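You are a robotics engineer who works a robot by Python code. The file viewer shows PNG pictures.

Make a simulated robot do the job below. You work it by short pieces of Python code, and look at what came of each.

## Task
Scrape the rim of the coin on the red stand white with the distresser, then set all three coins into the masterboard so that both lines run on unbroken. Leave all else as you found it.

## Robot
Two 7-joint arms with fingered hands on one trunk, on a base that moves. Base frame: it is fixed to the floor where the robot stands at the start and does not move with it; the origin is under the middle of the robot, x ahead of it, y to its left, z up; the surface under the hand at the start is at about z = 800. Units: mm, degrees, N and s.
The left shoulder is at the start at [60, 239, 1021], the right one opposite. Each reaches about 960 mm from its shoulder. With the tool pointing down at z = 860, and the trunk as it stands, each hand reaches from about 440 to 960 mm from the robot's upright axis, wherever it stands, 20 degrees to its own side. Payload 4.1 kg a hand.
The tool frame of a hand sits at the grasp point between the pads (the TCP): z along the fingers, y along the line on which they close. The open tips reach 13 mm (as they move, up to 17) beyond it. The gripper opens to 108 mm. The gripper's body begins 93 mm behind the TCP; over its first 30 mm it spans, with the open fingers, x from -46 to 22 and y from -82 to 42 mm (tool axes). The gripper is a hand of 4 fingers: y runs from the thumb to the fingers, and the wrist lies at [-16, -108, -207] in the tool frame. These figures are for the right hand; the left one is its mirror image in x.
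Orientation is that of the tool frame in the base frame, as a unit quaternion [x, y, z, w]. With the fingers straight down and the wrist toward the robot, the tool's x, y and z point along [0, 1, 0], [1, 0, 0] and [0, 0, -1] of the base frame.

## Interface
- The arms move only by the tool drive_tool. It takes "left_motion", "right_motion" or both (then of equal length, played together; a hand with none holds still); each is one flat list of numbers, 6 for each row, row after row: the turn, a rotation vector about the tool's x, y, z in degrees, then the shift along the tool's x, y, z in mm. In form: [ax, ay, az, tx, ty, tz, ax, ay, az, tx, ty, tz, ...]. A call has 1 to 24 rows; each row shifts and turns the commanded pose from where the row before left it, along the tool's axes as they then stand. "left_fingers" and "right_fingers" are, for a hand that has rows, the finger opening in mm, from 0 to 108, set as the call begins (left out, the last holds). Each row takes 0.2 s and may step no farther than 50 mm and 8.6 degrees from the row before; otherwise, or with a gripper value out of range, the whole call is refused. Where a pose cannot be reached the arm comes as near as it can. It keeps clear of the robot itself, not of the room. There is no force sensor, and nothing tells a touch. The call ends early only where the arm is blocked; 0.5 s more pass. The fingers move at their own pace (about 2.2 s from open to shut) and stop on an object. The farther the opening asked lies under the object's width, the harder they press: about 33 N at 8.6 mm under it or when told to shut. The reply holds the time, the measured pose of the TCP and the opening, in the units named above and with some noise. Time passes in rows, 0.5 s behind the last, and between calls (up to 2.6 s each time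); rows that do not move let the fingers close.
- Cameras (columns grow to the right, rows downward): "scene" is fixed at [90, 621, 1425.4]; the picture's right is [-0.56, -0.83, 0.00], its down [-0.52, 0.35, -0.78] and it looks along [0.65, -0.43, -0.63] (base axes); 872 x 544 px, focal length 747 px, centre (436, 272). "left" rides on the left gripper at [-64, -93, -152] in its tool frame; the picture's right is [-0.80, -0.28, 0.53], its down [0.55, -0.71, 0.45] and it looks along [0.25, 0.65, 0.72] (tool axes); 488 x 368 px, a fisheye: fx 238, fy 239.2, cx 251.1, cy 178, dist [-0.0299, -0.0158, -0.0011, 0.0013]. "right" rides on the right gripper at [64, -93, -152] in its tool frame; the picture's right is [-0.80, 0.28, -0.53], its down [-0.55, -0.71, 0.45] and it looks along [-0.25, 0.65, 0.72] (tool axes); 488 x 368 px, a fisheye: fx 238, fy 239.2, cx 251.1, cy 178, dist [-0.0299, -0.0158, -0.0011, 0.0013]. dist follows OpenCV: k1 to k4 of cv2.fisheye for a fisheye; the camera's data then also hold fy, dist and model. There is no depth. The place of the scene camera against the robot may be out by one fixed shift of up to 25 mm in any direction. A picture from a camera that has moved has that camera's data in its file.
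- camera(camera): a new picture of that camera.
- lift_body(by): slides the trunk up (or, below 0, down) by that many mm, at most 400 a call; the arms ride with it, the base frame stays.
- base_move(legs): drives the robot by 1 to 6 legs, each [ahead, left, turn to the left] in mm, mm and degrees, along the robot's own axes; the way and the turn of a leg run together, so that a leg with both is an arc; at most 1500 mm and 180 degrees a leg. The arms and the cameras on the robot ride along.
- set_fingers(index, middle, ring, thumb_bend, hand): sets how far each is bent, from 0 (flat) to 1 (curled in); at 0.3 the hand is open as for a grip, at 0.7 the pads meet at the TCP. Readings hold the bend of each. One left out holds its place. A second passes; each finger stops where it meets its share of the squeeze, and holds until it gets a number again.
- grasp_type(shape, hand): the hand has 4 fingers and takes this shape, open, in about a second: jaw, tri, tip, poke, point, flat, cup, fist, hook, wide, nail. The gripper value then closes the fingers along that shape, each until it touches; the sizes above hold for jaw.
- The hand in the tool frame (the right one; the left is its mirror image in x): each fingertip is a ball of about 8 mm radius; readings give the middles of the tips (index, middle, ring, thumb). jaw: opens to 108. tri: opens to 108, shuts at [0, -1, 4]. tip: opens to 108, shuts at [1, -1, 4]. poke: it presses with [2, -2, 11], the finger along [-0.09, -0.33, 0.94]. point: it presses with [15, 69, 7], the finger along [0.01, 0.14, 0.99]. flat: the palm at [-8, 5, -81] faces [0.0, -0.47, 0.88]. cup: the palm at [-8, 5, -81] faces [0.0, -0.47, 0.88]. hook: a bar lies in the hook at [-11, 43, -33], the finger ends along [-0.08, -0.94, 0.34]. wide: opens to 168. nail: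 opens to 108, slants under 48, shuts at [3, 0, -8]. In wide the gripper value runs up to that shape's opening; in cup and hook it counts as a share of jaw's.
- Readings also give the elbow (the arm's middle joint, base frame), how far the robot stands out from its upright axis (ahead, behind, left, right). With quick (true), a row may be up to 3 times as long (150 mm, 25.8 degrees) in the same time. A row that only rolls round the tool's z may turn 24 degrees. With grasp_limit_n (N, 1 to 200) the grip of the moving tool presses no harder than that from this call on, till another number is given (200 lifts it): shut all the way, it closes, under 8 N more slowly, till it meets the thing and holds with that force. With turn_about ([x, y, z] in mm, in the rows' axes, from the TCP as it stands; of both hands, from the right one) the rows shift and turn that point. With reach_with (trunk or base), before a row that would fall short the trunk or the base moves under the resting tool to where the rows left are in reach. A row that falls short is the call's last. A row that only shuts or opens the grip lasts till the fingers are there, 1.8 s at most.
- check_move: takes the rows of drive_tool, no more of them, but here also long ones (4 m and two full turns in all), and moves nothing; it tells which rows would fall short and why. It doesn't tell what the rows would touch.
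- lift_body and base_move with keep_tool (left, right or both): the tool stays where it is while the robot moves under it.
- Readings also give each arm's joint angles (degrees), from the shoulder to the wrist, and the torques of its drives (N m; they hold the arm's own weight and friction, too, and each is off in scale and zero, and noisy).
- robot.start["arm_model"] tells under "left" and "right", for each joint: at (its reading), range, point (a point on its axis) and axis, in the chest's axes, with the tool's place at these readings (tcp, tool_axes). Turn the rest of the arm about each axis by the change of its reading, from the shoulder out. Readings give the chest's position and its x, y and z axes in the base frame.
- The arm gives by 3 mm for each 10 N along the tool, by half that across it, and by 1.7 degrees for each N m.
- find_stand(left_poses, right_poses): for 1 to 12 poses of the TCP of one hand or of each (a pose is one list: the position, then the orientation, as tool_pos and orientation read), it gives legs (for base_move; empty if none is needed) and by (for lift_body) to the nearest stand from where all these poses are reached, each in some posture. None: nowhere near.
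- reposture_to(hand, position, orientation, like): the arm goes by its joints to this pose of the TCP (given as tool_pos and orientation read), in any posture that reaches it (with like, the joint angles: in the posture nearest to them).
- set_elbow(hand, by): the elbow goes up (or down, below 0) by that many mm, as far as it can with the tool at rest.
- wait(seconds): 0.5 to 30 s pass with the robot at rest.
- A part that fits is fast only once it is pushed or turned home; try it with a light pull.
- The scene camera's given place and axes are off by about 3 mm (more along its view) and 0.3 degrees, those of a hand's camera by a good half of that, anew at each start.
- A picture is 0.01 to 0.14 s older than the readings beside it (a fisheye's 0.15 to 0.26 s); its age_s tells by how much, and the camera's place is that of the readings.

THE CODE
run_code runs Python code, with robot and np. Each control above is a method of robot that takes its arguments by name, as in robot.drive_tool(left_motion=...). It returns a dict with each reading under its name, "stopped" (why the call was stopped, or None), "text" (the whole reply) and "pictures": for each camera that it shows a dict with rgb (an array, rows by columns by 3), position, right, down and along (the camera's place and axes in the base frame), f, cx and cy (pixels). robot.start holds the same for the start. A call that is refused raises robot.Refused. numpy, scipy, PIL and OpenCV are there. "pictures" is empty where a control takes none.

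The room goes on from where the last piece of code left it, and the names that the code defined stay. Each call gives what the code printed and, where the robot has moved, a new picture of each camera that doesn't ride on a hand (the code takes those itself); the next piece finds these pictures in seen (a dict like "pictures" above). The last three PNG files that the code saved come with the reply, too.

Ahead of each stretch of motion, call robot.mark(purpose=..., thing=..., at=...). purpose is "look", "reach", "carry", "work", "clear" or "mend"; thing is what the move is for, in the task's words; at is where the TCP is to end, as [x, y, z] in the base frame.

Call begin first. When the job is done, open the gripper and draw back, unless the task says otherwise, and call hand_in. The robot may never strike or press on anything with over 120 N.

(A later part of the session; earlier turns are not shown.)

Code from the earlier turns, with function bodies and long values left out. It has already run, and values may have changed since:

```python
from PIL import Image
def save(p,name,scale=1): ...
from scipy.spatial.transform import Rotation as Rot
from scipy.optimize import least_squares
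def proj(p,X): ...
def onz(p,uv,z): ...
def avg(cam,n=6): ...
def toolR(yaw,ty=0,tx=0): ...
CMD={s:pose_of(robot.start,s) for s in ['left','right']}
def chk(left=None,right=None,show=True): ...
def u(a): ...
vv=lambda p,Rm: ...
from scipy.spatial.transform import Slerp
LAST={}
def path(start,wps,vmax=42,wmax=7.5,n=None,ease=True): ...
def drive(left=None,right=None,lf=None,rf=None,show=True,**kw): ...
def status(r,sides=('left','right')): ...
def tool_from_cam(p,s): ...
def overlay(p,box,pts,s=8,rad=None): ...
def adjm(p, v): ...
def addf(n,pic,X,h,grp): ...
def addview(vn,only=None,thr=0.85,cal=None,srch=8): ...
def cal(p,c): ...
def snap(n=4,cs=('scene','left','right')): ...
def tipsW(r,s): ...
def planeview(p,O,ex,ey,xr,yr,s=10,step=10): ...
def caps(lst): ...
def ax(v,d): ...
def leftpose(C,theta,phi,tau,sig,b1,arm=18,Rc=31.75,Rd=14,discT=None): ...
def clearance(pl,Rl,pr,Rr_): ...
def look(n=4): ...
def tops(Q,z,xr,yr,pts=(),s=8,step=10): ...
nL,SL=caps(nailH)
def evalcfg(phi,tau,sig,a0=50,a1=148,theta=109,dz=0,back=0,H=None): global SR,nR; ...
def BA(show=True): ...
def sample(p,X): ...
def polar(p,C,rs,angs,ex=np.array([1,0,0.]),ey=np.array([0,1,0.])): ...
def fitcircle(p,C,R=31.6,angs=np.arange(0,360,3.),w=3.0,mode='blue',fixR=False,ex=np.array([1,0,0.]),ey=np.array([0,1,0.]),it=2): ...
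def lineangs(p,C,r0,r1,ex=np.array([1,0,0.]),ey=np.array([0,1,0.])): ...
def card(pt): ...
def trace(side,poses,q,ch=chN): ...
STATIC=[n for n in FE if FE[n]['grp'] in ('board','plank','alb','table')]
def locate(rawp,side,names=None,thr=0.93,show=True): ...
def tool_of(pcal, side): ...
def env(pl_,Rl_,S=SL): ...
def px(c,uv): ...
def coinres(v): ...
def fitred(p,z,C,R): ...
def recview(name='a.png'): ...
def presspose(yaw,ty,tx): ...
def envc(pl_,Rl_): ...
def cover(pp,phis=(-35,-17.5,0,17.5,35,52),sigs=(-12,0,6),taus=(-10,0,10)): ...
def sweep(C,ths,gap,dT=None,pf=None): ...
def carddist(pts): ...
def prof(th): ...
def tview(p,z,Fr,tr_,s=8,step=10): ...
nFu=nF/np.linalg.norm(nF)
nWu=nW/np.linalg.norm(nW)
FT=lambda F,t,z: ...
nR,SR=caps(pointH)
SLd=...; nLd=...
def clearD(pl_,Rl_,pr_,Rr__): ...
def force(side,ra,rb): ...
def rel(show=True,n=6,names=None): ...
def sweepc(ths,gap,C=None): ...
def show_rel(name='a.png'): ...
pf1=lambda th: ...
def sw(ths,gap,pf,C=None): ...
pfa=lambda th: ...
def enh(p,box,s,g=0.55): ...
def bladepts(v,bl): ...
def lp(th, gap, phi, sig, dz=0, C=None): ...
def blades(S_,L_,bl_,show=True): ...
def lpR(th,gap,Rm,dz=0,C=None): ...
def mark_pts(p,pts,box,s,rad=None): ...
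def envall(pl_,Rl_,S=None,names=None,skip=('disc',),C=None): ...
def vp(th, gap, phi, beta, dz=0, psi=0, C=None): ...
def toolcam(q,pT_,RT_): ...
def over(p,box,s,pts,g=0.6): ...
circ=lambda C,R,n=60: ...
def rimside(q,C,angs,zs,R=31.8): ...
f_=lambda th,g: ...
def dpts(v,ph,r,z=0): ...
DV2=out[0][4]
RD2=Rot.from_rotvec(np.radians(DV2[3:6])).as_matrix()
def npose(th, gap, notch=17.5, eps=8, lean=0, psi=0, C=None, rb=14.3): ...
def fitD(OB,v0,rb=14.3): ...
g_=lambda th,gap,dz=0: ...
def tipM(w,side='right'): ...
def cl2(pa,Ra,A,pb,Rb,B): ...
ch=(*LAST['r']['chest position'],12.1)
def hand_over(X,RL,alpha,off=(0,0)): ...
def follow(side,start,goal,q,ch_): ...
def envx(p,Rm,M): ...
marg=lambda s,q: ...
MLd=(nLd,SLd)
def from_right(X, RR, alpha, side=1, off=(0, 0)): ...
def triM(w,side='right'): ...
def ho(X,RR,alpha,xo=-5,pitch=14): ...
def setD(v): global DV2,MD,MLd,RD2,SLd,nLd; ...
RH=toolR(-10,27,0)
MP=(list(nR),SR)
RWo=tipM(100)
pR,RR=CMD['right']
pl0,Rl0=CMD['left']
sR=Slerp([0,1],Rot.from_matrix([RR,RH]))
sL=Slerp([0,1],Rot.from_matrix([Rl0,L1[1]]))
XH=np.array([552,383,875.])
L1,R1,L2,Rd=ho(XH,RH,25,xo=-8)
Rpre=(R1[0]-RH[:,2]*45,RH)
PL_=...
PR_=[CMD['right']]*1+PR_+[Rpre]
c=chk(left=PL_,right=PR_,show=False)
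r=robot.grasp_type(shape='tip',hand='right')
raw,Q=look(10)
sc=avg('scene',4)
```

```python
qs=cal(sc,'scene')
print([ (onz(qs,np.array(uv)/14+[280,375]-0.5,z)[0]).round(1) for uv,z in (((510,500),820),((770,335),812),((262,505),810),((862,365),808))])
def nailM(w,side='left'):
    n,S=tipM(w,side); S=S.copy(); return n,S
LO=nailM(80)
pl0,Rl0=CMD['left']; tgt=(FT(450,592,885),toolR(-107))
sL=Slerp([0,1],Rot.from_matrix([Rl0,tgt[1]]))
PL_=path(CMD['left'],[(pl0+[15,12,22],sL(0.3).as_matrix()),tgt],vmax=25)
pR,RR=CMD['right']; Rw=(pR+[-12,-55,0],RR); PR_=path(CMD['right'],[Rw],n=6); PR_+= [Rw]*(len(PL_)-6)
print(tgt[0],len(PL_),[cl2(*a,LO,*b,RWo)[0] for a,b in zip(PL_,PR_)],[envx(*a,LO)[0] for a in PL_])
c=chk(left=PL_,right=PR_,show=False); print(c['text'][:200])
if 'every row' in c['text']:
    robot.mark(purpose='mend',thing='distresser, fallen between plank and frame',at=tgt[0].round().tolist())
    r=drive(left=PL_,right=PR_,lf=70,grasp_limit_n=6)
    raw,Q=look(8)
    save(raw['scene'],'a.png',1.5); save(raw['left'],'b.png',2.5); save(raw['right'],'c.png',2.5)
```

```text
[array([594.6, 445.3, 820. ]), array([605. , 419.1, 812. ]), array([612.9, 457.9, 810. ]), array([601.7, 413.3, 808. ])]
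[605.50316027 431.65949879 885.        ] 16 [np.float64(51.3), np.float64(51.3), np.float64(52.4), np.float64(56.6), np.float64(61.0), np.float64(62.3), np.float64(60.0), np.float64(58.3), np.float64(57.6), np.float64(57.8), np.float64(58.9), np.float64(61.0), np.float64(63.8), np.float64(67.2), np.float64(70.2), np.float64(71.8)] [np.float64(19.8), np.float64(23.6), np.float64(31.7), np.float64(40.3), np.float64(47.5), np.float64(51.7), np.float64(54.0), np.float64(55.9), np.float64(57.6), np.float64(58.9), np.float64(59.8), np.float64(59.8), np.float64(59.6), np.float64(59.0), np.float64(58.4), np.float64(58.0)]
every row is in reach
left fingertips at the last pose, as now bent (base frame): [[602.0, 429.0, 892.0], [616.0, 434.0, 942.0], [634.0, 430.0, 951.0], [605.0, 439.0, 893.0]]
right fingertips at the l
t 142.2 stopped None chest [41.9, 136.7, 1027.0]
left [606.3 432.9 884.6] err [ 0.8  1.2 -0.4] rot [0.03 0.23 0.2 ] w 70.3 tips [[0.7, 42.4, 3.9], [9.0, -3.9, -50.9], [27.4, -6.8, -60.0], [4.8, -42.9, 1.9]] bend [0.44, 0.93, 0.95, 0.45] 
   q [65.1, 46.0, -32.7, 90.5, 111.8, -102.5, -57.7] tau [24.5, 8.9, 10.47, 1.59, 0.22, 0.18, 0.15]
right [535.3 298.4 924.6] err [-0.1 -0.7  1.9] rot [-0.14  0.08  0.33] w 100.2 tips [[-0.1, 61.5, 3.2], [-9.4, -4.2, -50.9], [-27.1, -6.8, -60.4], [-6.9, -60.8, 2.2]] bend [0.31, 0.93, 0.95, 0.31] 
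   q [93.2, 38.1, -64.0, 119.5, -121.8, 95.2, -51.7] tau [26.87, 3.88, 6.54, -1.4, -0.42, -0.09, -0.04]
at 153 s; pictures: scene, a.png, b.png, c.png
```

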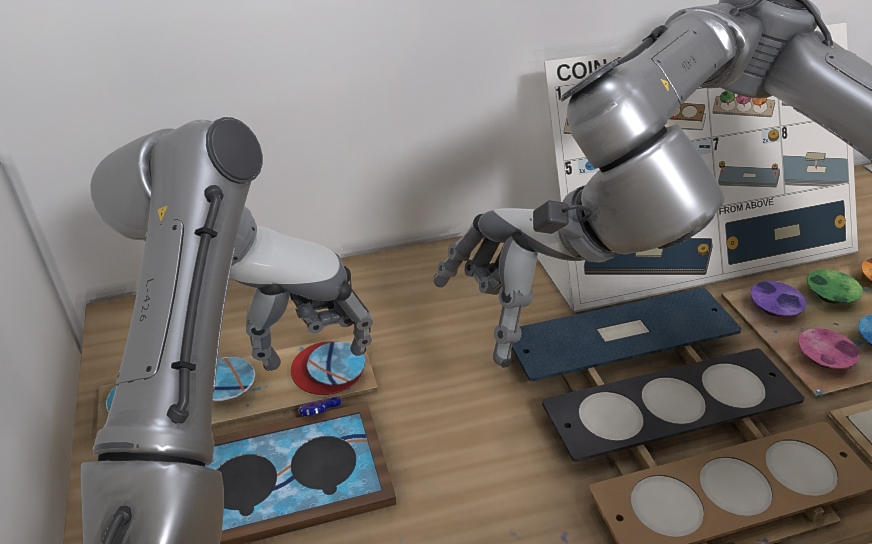

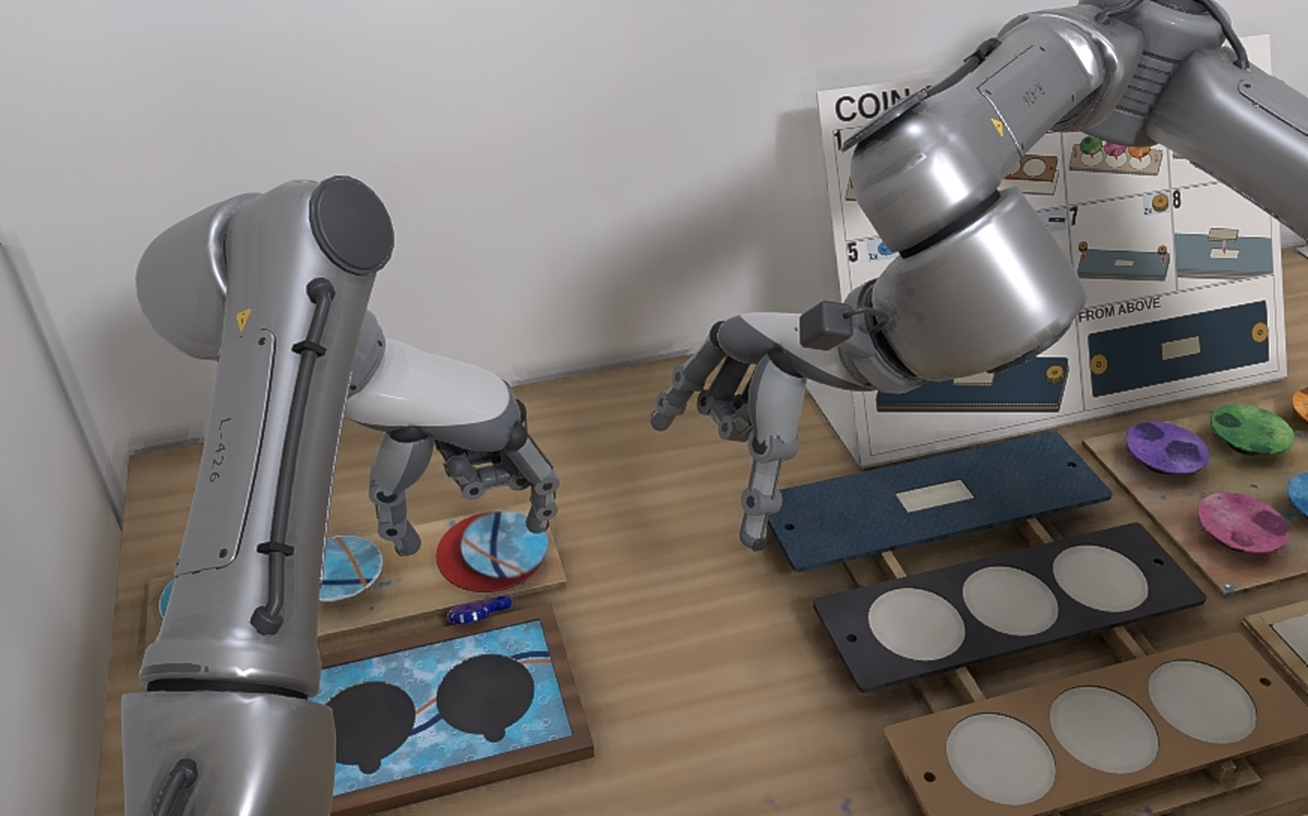

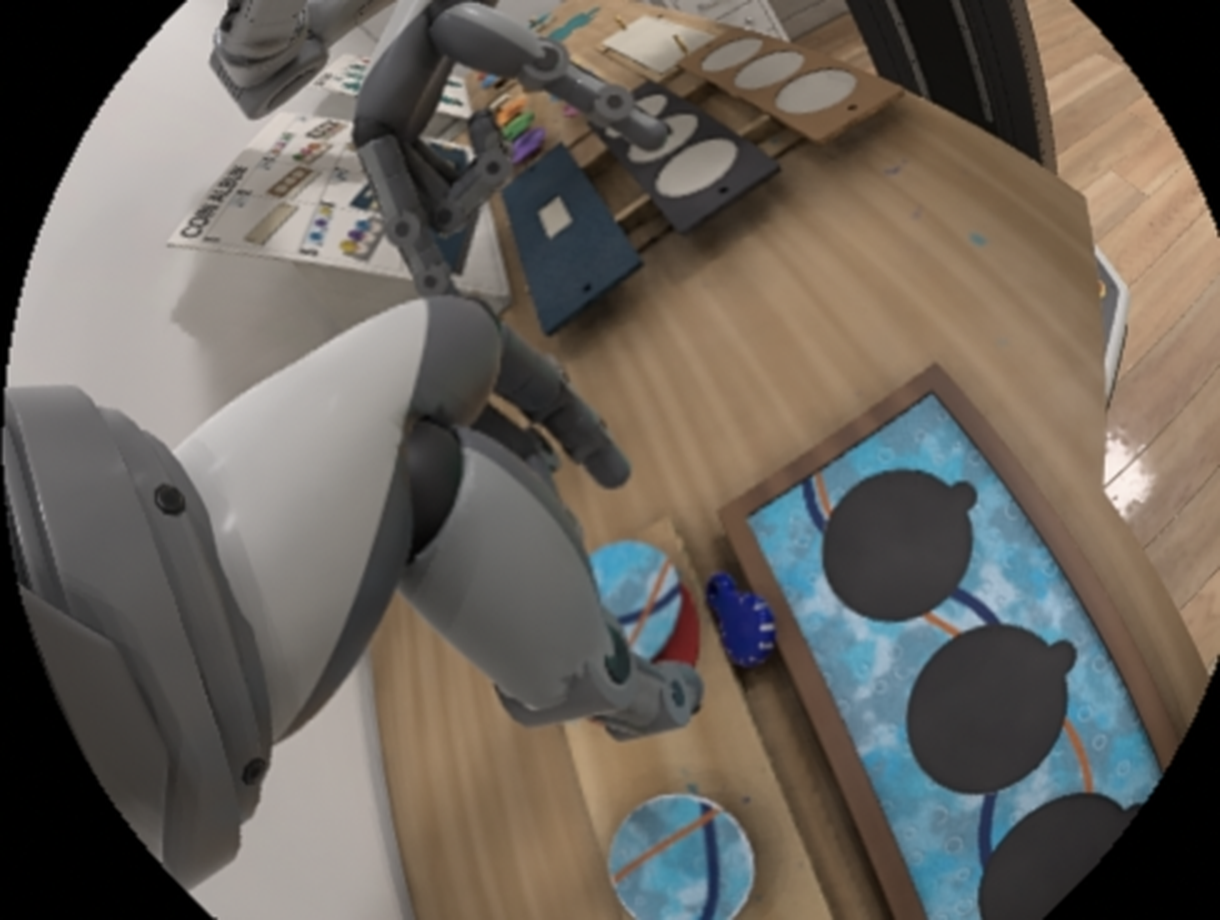

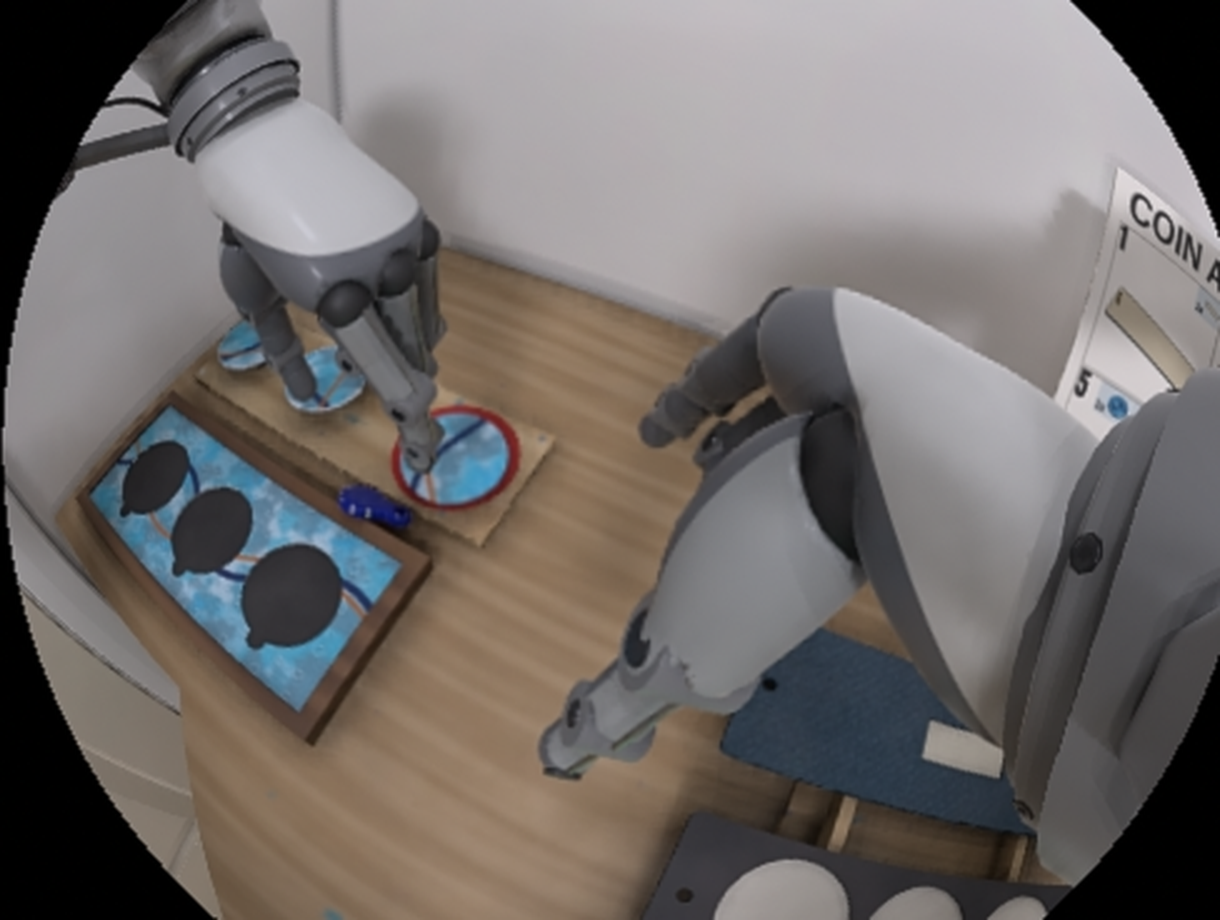

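```python
qL=locate(raw['left'],'left',names=STATIC+['coinM','coinL'],thr=0.9); qR=locate(raw['right'],'right',names=STATIC+['coinM','coinL'],thr=0.85); qS=Q['scene']
Cn=fitcircle(qS,(650,392,823.5),R=31.85,fixR=True,w=5,it=3); print(Cn); Cn=Cn[0]; print(fitcircle(qR,Cn,R=31.85,fixR=True),lineangs(qS,Cn,27.5,29.5))
Image.fromarray(enh(raw['left'],(270,220,325,275),18,0.6)).save('a.png')
Image.fromarray(enh(raw['right'],(125,183,175,222),22,0.6)).save('b.png')
```

```text
left n 14 rms 0.17 corr [ 0.4   0.39  0.58  0.14 -0.22  0.05]
right n 14 rms 0.19 corr [ 0.15  0.36  1.43 -0.1   0.06 -0.09]
(array([642.7704858 , 396.48929186, 823.5       ]), 31.85, np.float64(0.9993845878200815), np.int64(107))
(array([643.09288442, 397.88469717, 823.5       ]), 31.85, np.float64(0.5545486968860516), np.int64(101)) {'navy': [-79.6, -17.2, 143.9], 'orange': [-92.1, 53.7, 167.2]}
at 153 s; pictures: a.png, b.png
```

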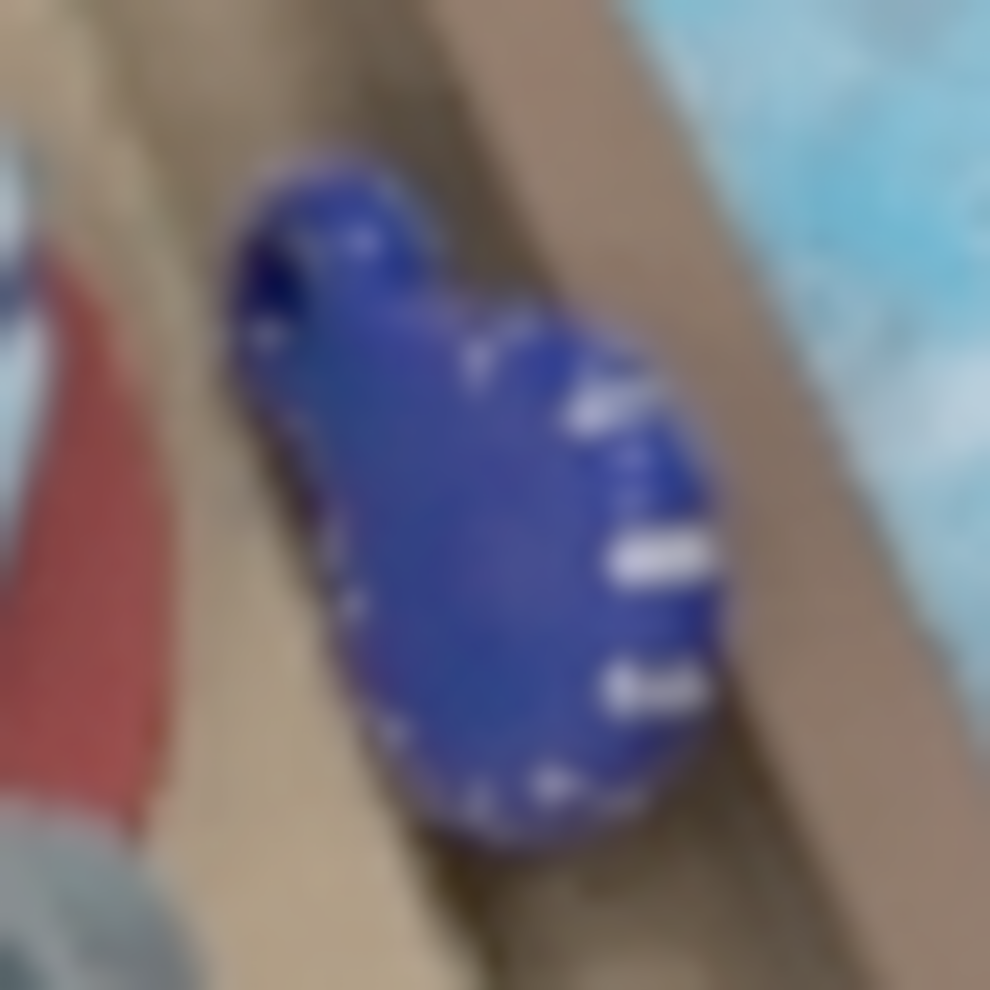

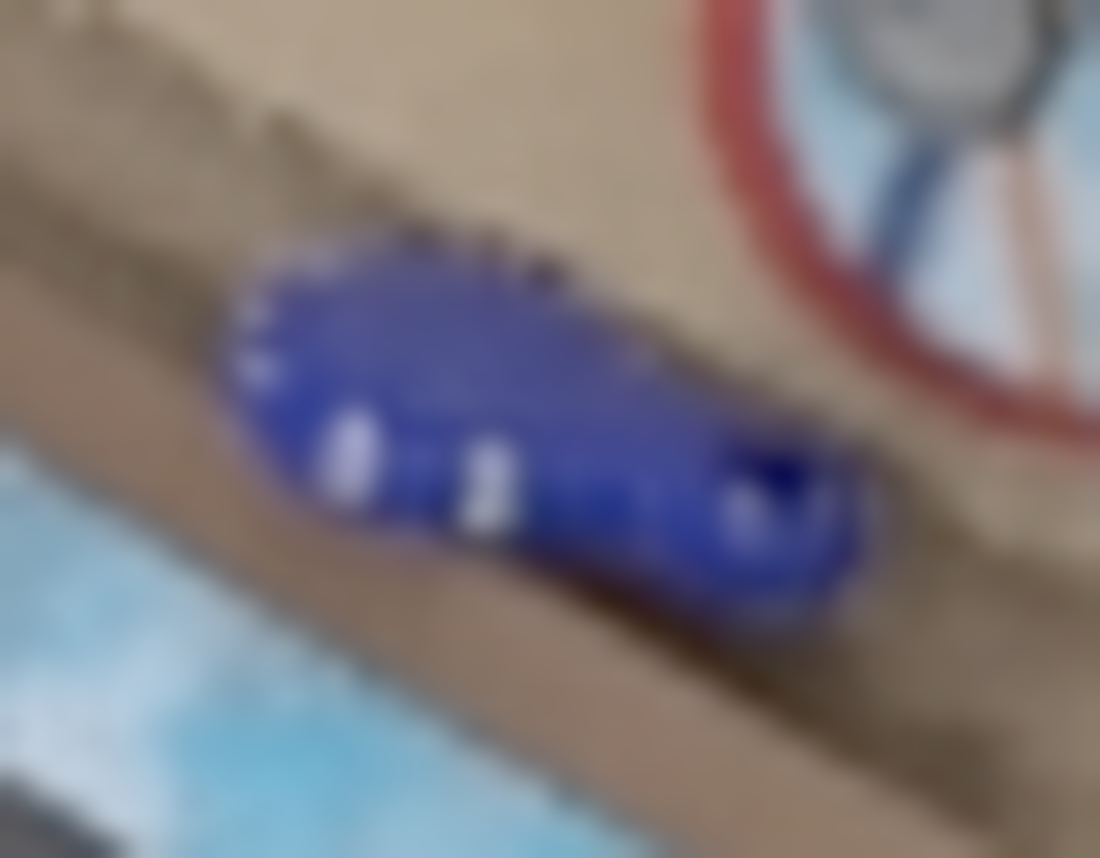

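```python
def fitW(OB,v0,rb=14.3):
    def res(v): return np.concatenate([((proj(q,dpts(v,np.array(ph),rb))-o)/np.array(w)[:,None]).ravel() for q,ph,o,w in OB])
    best=None
    for v in v0:
        s=least_squares(res,np.array(v,float))
        if best is None or s.cost<best.cost: best=s
    print(best.x.round(1),best.fun.round(1)); return best.x
def v_of(X,Rd): return np.r_[X,np.degrees(Rot.from_matrix(Rd).as_rotvec())]
xd=-nWu; yd=nFu*0.82+np.array([0,0,-0.57]); Rd=np.stack([xd,yd,np.cross(xd,yd)],1)
vW=fitW([(qL,[122,87,52,17.5,-17.5],np.array([(495,345),(615,405),(660,555),(660,690),(590,790)])/18+[270,220]-0.5,[1,.4,.3,.4,1]),
         (qs,[122,87,52,17.5],np.array([(620,455),(512,502),(392,522),(308,520)])/14+[280,375]-0.5,[1,.3,.3,1]),
         (qR,[122,87],np.array([(490,490),(350,460)])/22+[125,183]-0.5,[.4,.4])],[v_of([605,441,811],Rd)])
RW_=Rot.from_rotvec(np.radians(vW[3:])).as_matrix(); print(RW_.round(2))
for nm,p in (('disc',[0,0,0]),('nose',[-15,0,0]),('ring',[25,0,0]),('end',[32.5,0,0]),('top',[0,-15,0]),('foot',[0,15,0])):
    X=vW[:3]+RW_@p; print(nm,X.round(1),round(X@nFu,1),round(X@nWu,1))
Image.fromarray(np.hstack([tview(qL,813.3,(420,480),(530,640),6),tview(qL,806,(420,480),(530,640),6)])).save('a.png')
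Image.fromarray(over(qS,(280,325,380,410),10,[(circ(Cn,31.8),(255,255,0))],0.8)).save('b.png')
```

```text
[607.2 443.9 811.7 -19.4  31.3 -89.8] [ 1.4 -0.3 -0.4  1.1  0.9 -0.6 -0.6  1.4  0.   0.7 -0.7  0.2  0.5 -1.1
  1.5  0.1 -0.   0.3 -1.4  0.1  0.2  0.1]
[[-0.08  0.85  0.53]
 [-0.99 -0.01 -0.14]
 [-0.11 -0.53  0.84]]
disc [607.2 443.9 811.7] 448.0 604.2
nose [608.4 458.8 813.4] 444.7 618.7
ring [605.3 419.1 808.9] 453.5 580.0
end [604.7 411.7 808. ] 455.2 572.7
top [594.5 444.  819.7] 435.9 600.5
foot [619.9 443.8 803.7] 460.1 607.9
at 153 s; pictures: a.png, b.png
```

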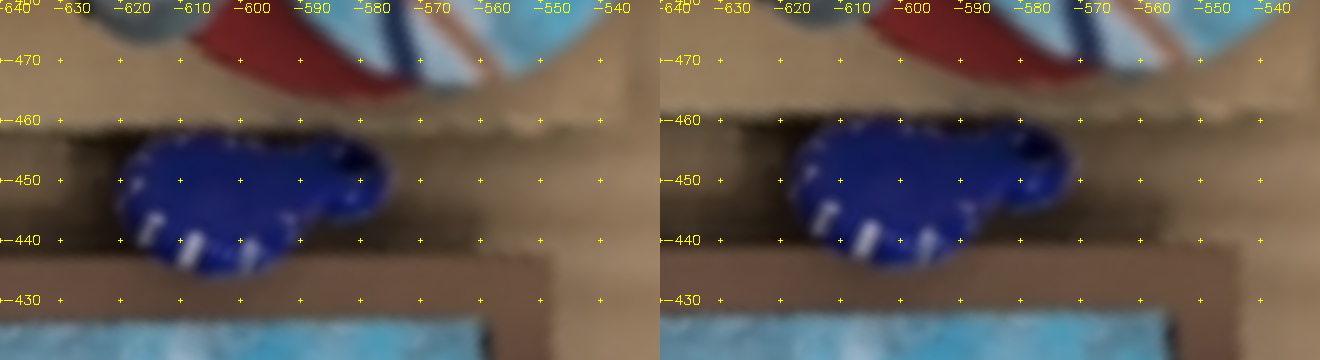

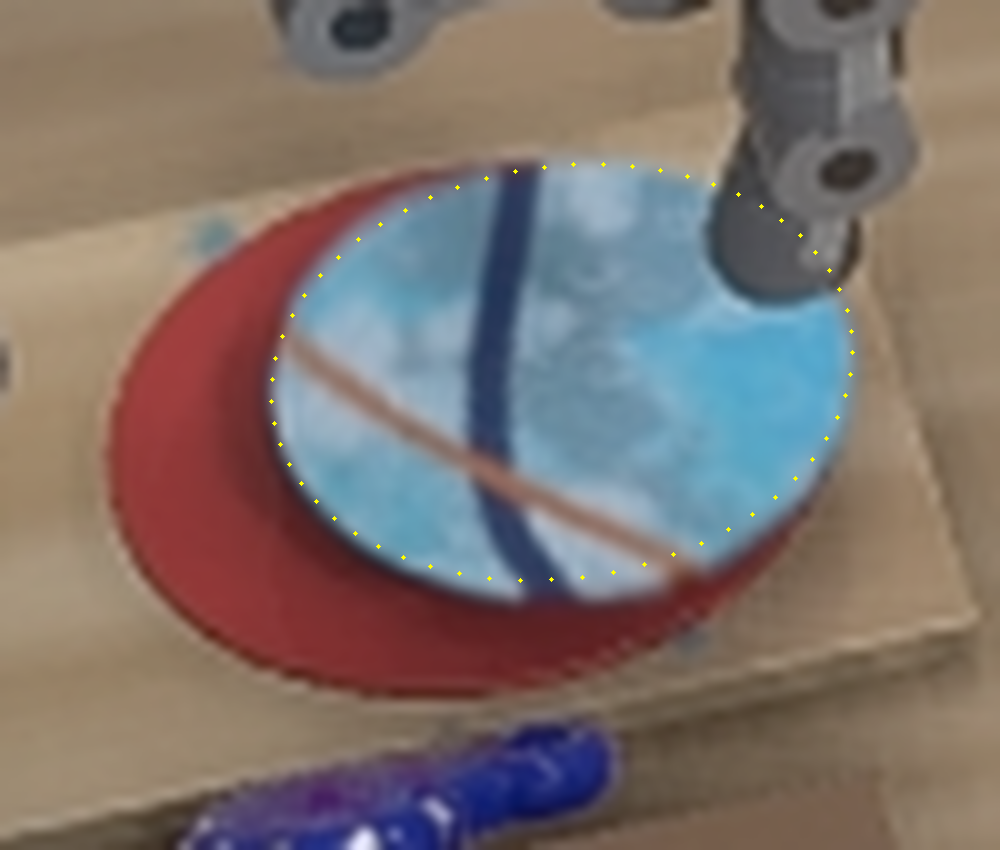

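```python
fr=[robot.camera(camera='scene')['pictures']['scene'] for _ in range(4)]
Image.fromarray(np.vstack([np.hstack([enh(f,(285,330,375,405),7,0.8) for f in fr[:2]]),np.hstack([enh(f,(285,330,375,405),7,0.8) for f in fr[2:]])])).save('a.png')
for f in fr: print(fitcircle(cal(f,'scene'),Cn,R=31.85,fixR=True,w=4))
```

```text
(array([641.93735147, 397.24541753, 823.5       ]), 31.85, np.float64(0.3315782324101395), np.int64(102))
(array([642.02719168, 397.19122324, 823.5       ]), 31.85, np.float64(0.5906432640765296), np.int64(103))
(array([641.79492306, 397.25212007, 823.5       ]), 31.85, np.float64(0.3741217094817664), np.int64(103))
(array([642.89734851, 395.75679692, 823.5       ]), 31.85, np.float64(1.734747020082139), np.int64(102))
at 158 s; pictures: a.png
```

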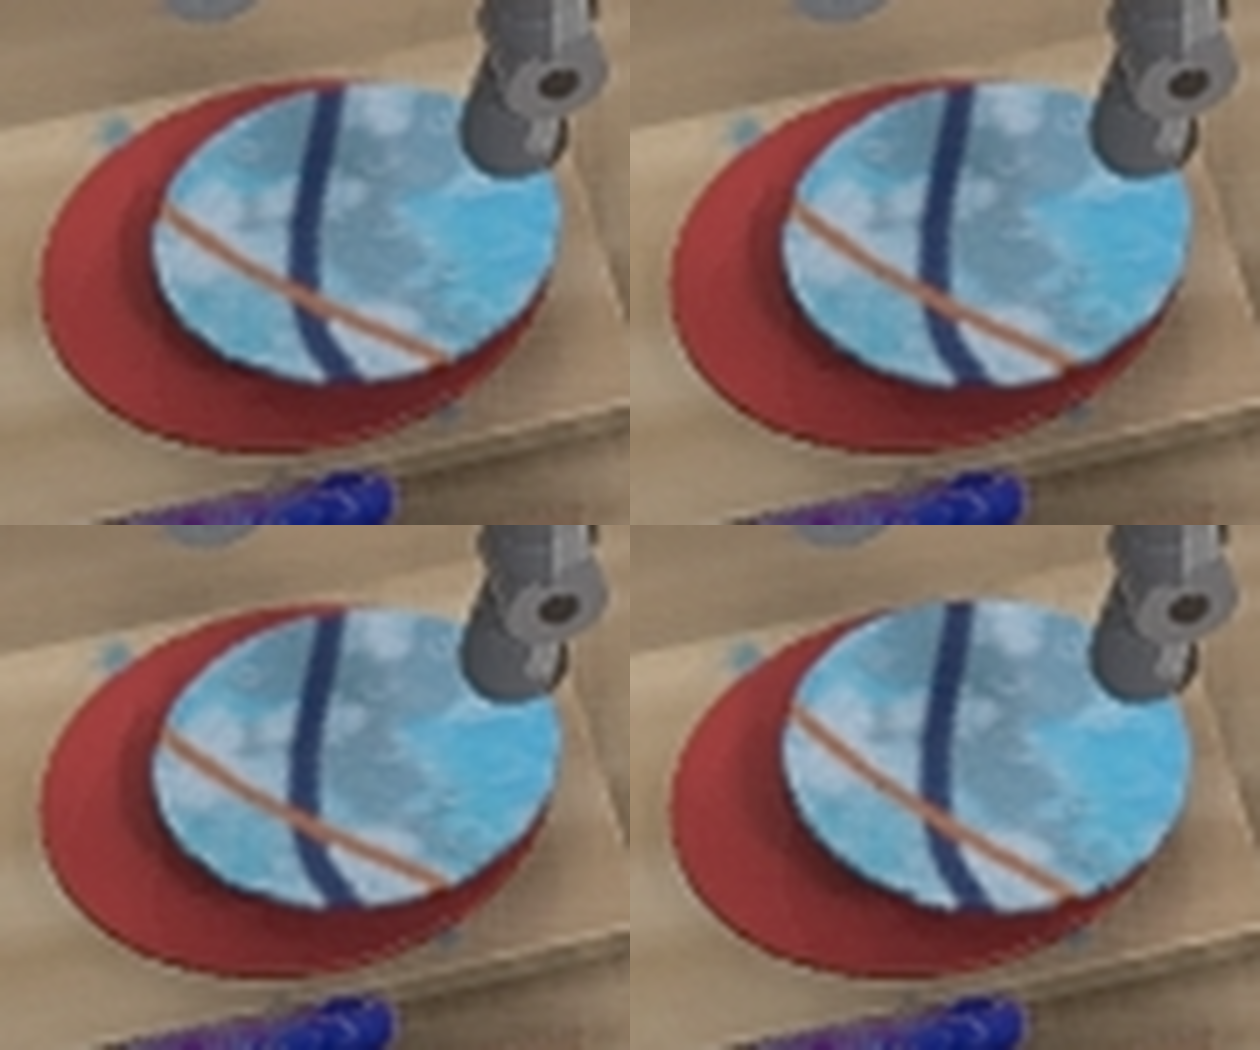

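```python
IT=np.array([0.7,42.4,3.9]); TT=np.array([4.8,-42.9,1.9]); eL=np.array([0.7,0.7,-0.3])
RA=toolR(-107); C0=np.array([642.0,397.3,820.5]); C1=np.array([655.4,402.3,820.5]); d=u(-159.5)
at_=lambda X,Rm,T:(X-Rm@T-eL,Rm)
P1=path(CMD['left'],[at_(C0+45*d+[0,0,18],RA,IT),at_(C0+44*d,RA,IT)],vmax=22)
P1+=[at_(C0+44*d+(C1+39.0*d-C0-44*d)*s_,RA,IT) for s_ in (0.2,0.42,0.64,0.84,1.0)]
print(toolR(-107,0,10)@IT,toolR(-107,0,10)@TT)
LO=nailM(70)
print([envall(*p,LO[1],LO[0],skip=(),C=C0)[:2] for p in P1])
pR,RR=CMD['right']; Rw=(np.array([470,215,950.]),toolR(-5,20)); PR_=path(CMD['right'],[Rw],n=len(P1)-3)
b=follow('right',CMD['right'],Rw,np.array(LAST['r']['right_joint angles']),ch); print(b[0].round(),b[2][3].round(),carddist(b[2]),envx(*Rw,RWo))
c=chk(left=P1,right=PR_+[Rw]*3,show=False); print(c['text'][:100])
if 'every row' in c['text']:
    robot.mark(purpose='mend',thing='coin on the red stand, back to the middle',at=P1[-1][0].round().tolist())
    r=drive(left=P1,right=PR_)
    raw,Q=look(2)
    qL=locate(raw['left'],'left',names=STATIC+['coinM','coinL'],thr=0.9); pTL,RTL=tool_of(qL,'left'); print(pTL-CMD['left'][0])
    print(fitcircle(qL,(655,402,823.5),R=31.85,fixR=True,w=4),fitcircle(Q['scene'],(655,402,823.5),R=31.85,fixR=True,w=4))
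    save(raw['left'],'b.png',2.5)
```

```text
[-11.34081307 -39.48834067 -11.20343297] [17.03891911 39.31433581  5.57837209]
[(np.float64(46.4), 'coinR'), (np.float64(33.1), 'coinR'), (np.float64(16.4), 'coinR'), (np.float64(7.4), 'coinR'), (np.float64(6.5), 'coinR'), (np.float64(2.7), 'coinR'), (np.float64(-1.6), 'coinR'), (np.float64(-5.8), 'coinR'), (np.float64(-7.2), 'coinR'), (np.float64(-7.2), 'coinR')]
[  96.   46.  -59.  132. -109.  101.  -53.] [ 542. -135. 1146.] 138 (np.float64(105.3), 'album', 'thumb')
every row is in reach
left fingertips at the last pose, as now bent (base frame): [[619.0, 389.0, 82
t 163.2 stopped None chest [41.5, 137.0, 1015.9]
left [631.8 426.5 823.7] err [ 1.9 -2.2 -1. ] rot [-0.08  0.24  0.2 ] w 70.3 tips [[0.7, 42.4, 3.9], [9.0, -3.9, -50.9], [27.4, -6.8, -60.0], [4.8, -42.9, 1.9]] bend [0.44, 0.93, 0.95, 0.45] 
   q [65.0, 43.7, -38.6, 84.9, 109.0, -98.4, -64.0] tau [25.88, 9.31, 10.8, 2.93, 0.05, 0.16, 0.08]
right [468.  212.6 950.7] err [-2.  -2.4  0.7] rot [-0.03  0.16 -0.07] w 100.2 tips [[-0.1, 61.5, 3.2], [-9.4, -4.2, -50.9], [-27.1, -6.8, -60.4], [-6.9, -60.8, 2.2]] bend [0.31, 0.93, 0.95, 0.31] 
   q [100.4, 48.2, -61.6, 132.4, -105.9, 97.7, -51.8] tau [22.72, 3.03, 5.69, -3.58, -0.27, 0.13, -0.03]
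left n 13 rms 0.24 corr [ 0.49  0.63  0.76  0.01 -0.26  0.17]
[ 1.20868424 -1.24172826 -1.12239575]
(array([653.85281147, 402.31100842, 823.5       ]), 31.85, np.float64(1.1119926723365552), np.int64(111)) (array([653.49760181, 402.74723134, 823.5       ]), 31.85, np.float64(0.5072999110411089), np.int64(94))
at 166 s; pictures: scene, b.png
```

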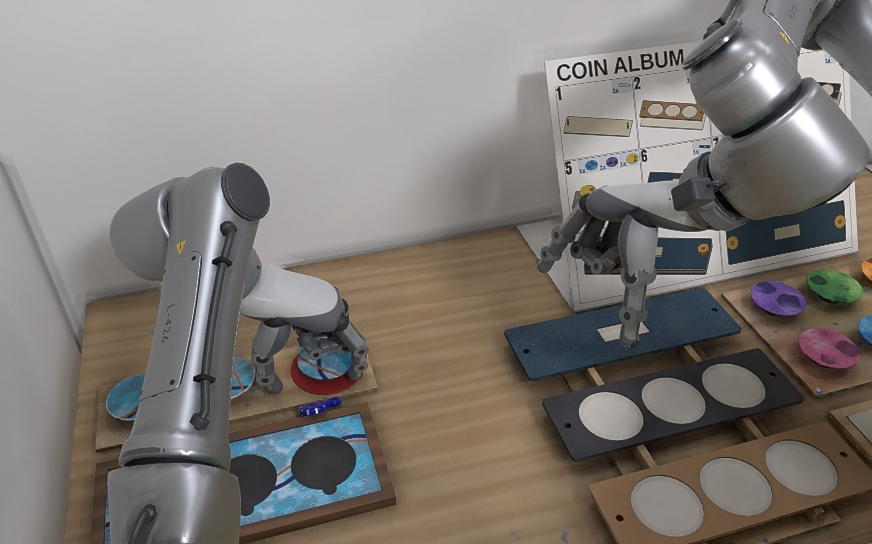

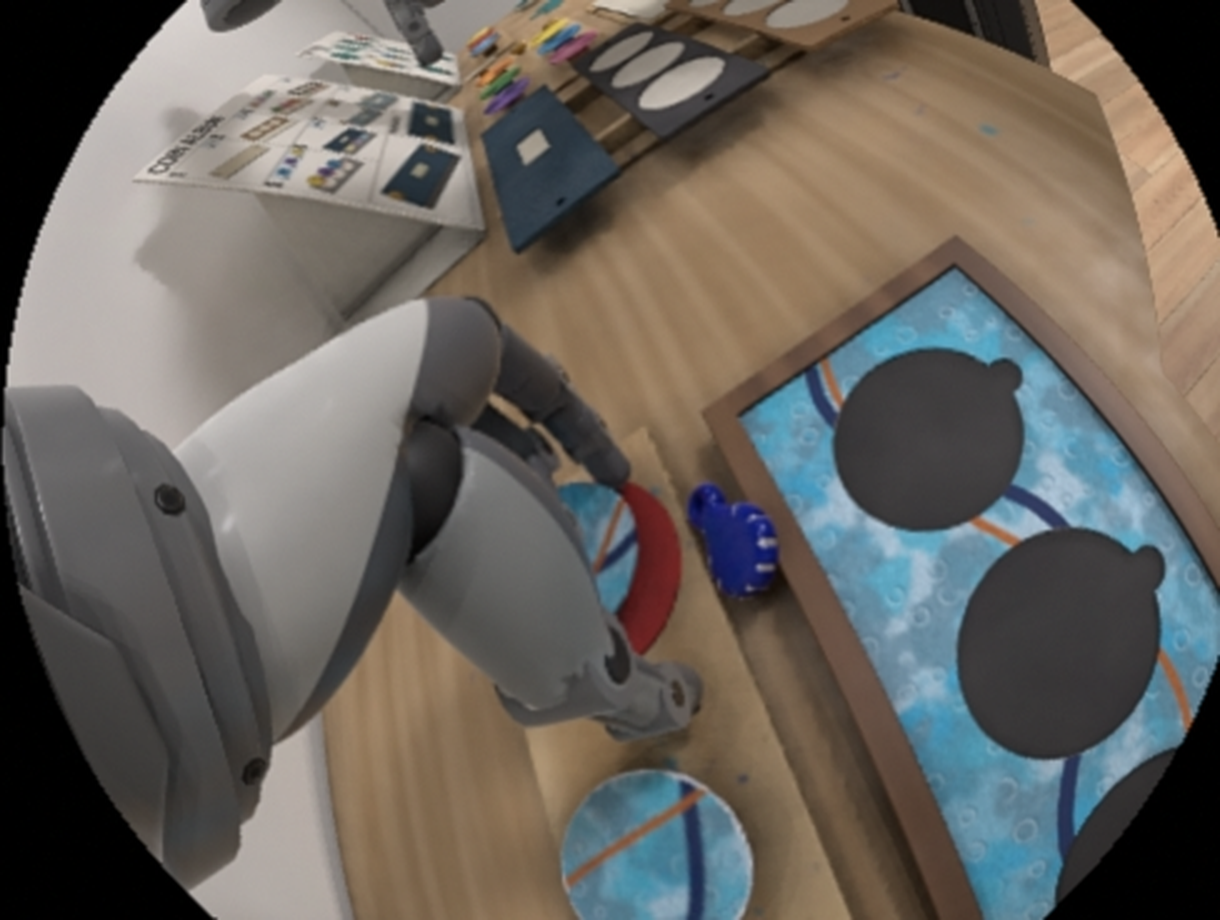

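```python
CC=np.array([653.6,402.6,822.5]); eL=np.array([1.0,-0.6,-0.9]); RB=toolR(-107,0,-11)
pl0=CMD['left'][0]
P=path(CMD['left'],[(pl0+4*d+[0,0,8],RA),at_(FT(452,637,832),RB,TT),at_(FT(449.5,635,813),RB,TT)],vmax=14)
P+=[at_(FT(449.5,t,813),RB,TT) for t in (629,620,608,595,582,569,556,543,531)]+[at_(FT(447,t,812.5),RB,TT) for t in (521,515)]
print([envall(*p,LO[1],LO[0],skip=())[:3] for p in P]); print(min(cl2(*p,LO,*Rw,RWo)[0] for p in P))
c=chk(left=P,show=False); print(c['text'][:100])
```

```text
[(np.float64(2.0), 'coinR', 'index'), (np.float64(10.6), 'coinR', 'index'), (np.float64(18.0), 'frame', 'thumb'), (np.float64(11.8), 'frame', 'thumb'), (np.float64(3.0), 'frame', 'thumb'), (np.float64(1.0), 'frame', 'thumb'), (np.float64(1.0), 'frame', 'thumb'), (np.float64(1.0), 'frame', 'thumb'), (np.float64(1.0), 'frame', 'thumb'), (np.float64(1.0), 'frame', 'thumb'), (np.float64(1.0), 'frame', 'thumb'), (np.float64(1.0), 'frame', 'thumb'), (np.float64(1.0), 'frame', 'thumb'), (np.float64(1.4), 'frame', 'thumb'), (np.float64(5.0), 'table', 'thumb'), (np.float64(4.5), 'table', 'thumb'), (np.float64(4.5), 'table', 'thumb')]
84.1
every row is in reach
left fingertips at the last pose, as now bent (base frame): [[551.0, 281.0, 82
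at 168 s; pictures: scene
```

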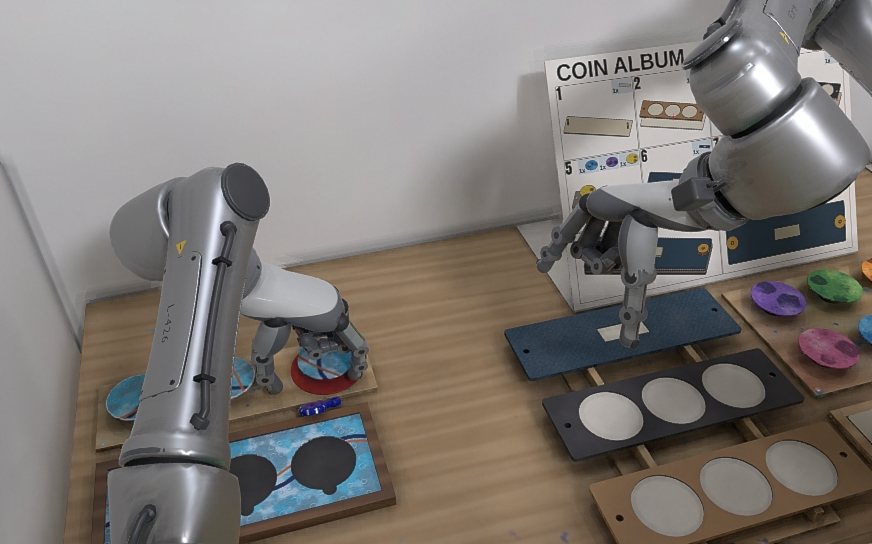

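```python
P=path(CMD['left'],[(pl0+4*d+[0,0,8],RA),at_(FT(453,637,830),RB,TT),at_(FT(451.3,635,813),RB,TT)],vmax=14)
P+=[at_(FT(451.3,t,813),RB,TT) for t in (629,620,608,595,582,569,556,543,531)]+[at_(FT(450,t,812.5),RB,TT) for t in (521,515)]
P+=[at_(FT(450,517,818),RB,TT),at_(FT(448,520,835),RB,TT)]
robot.mark(purpose='mend',thing='distresser, out of the gap onto the table',at=P[-1][0].round().tolist())
r=drive(left=P)
raw,Q=look(2)
save(raw['scene'],'a.png',1.5); save(raw['left'],'b.png',2.5); save(raw['right'],'c.png',2.5)
```

```text
t 173.0 stopped None chest [40.2, 136.5, 1017.6]
left [564.6 325.3 845.7] err [ 0.2 -0.3 -0.3] rot [ 0.21 -0.05  0.02] w 70.3 tips [[0.7, 42.4, 3.9], [9.0, -3.9, -50.9], [27.4, -6.8, -60.0], [4.8, -42.9, 1.9]] bend [0.44, 0.93, 0.95, 0.45] 
   q [60.1, 43.2, -35.5, 101.8, 115.9, -88.1, -50.6] tau [24.18, 8.01, 11.47, 1.37, 0.3, 0.36, 0.04]
at 176 s; pictures: scene, a.png, b.png, c.png
```

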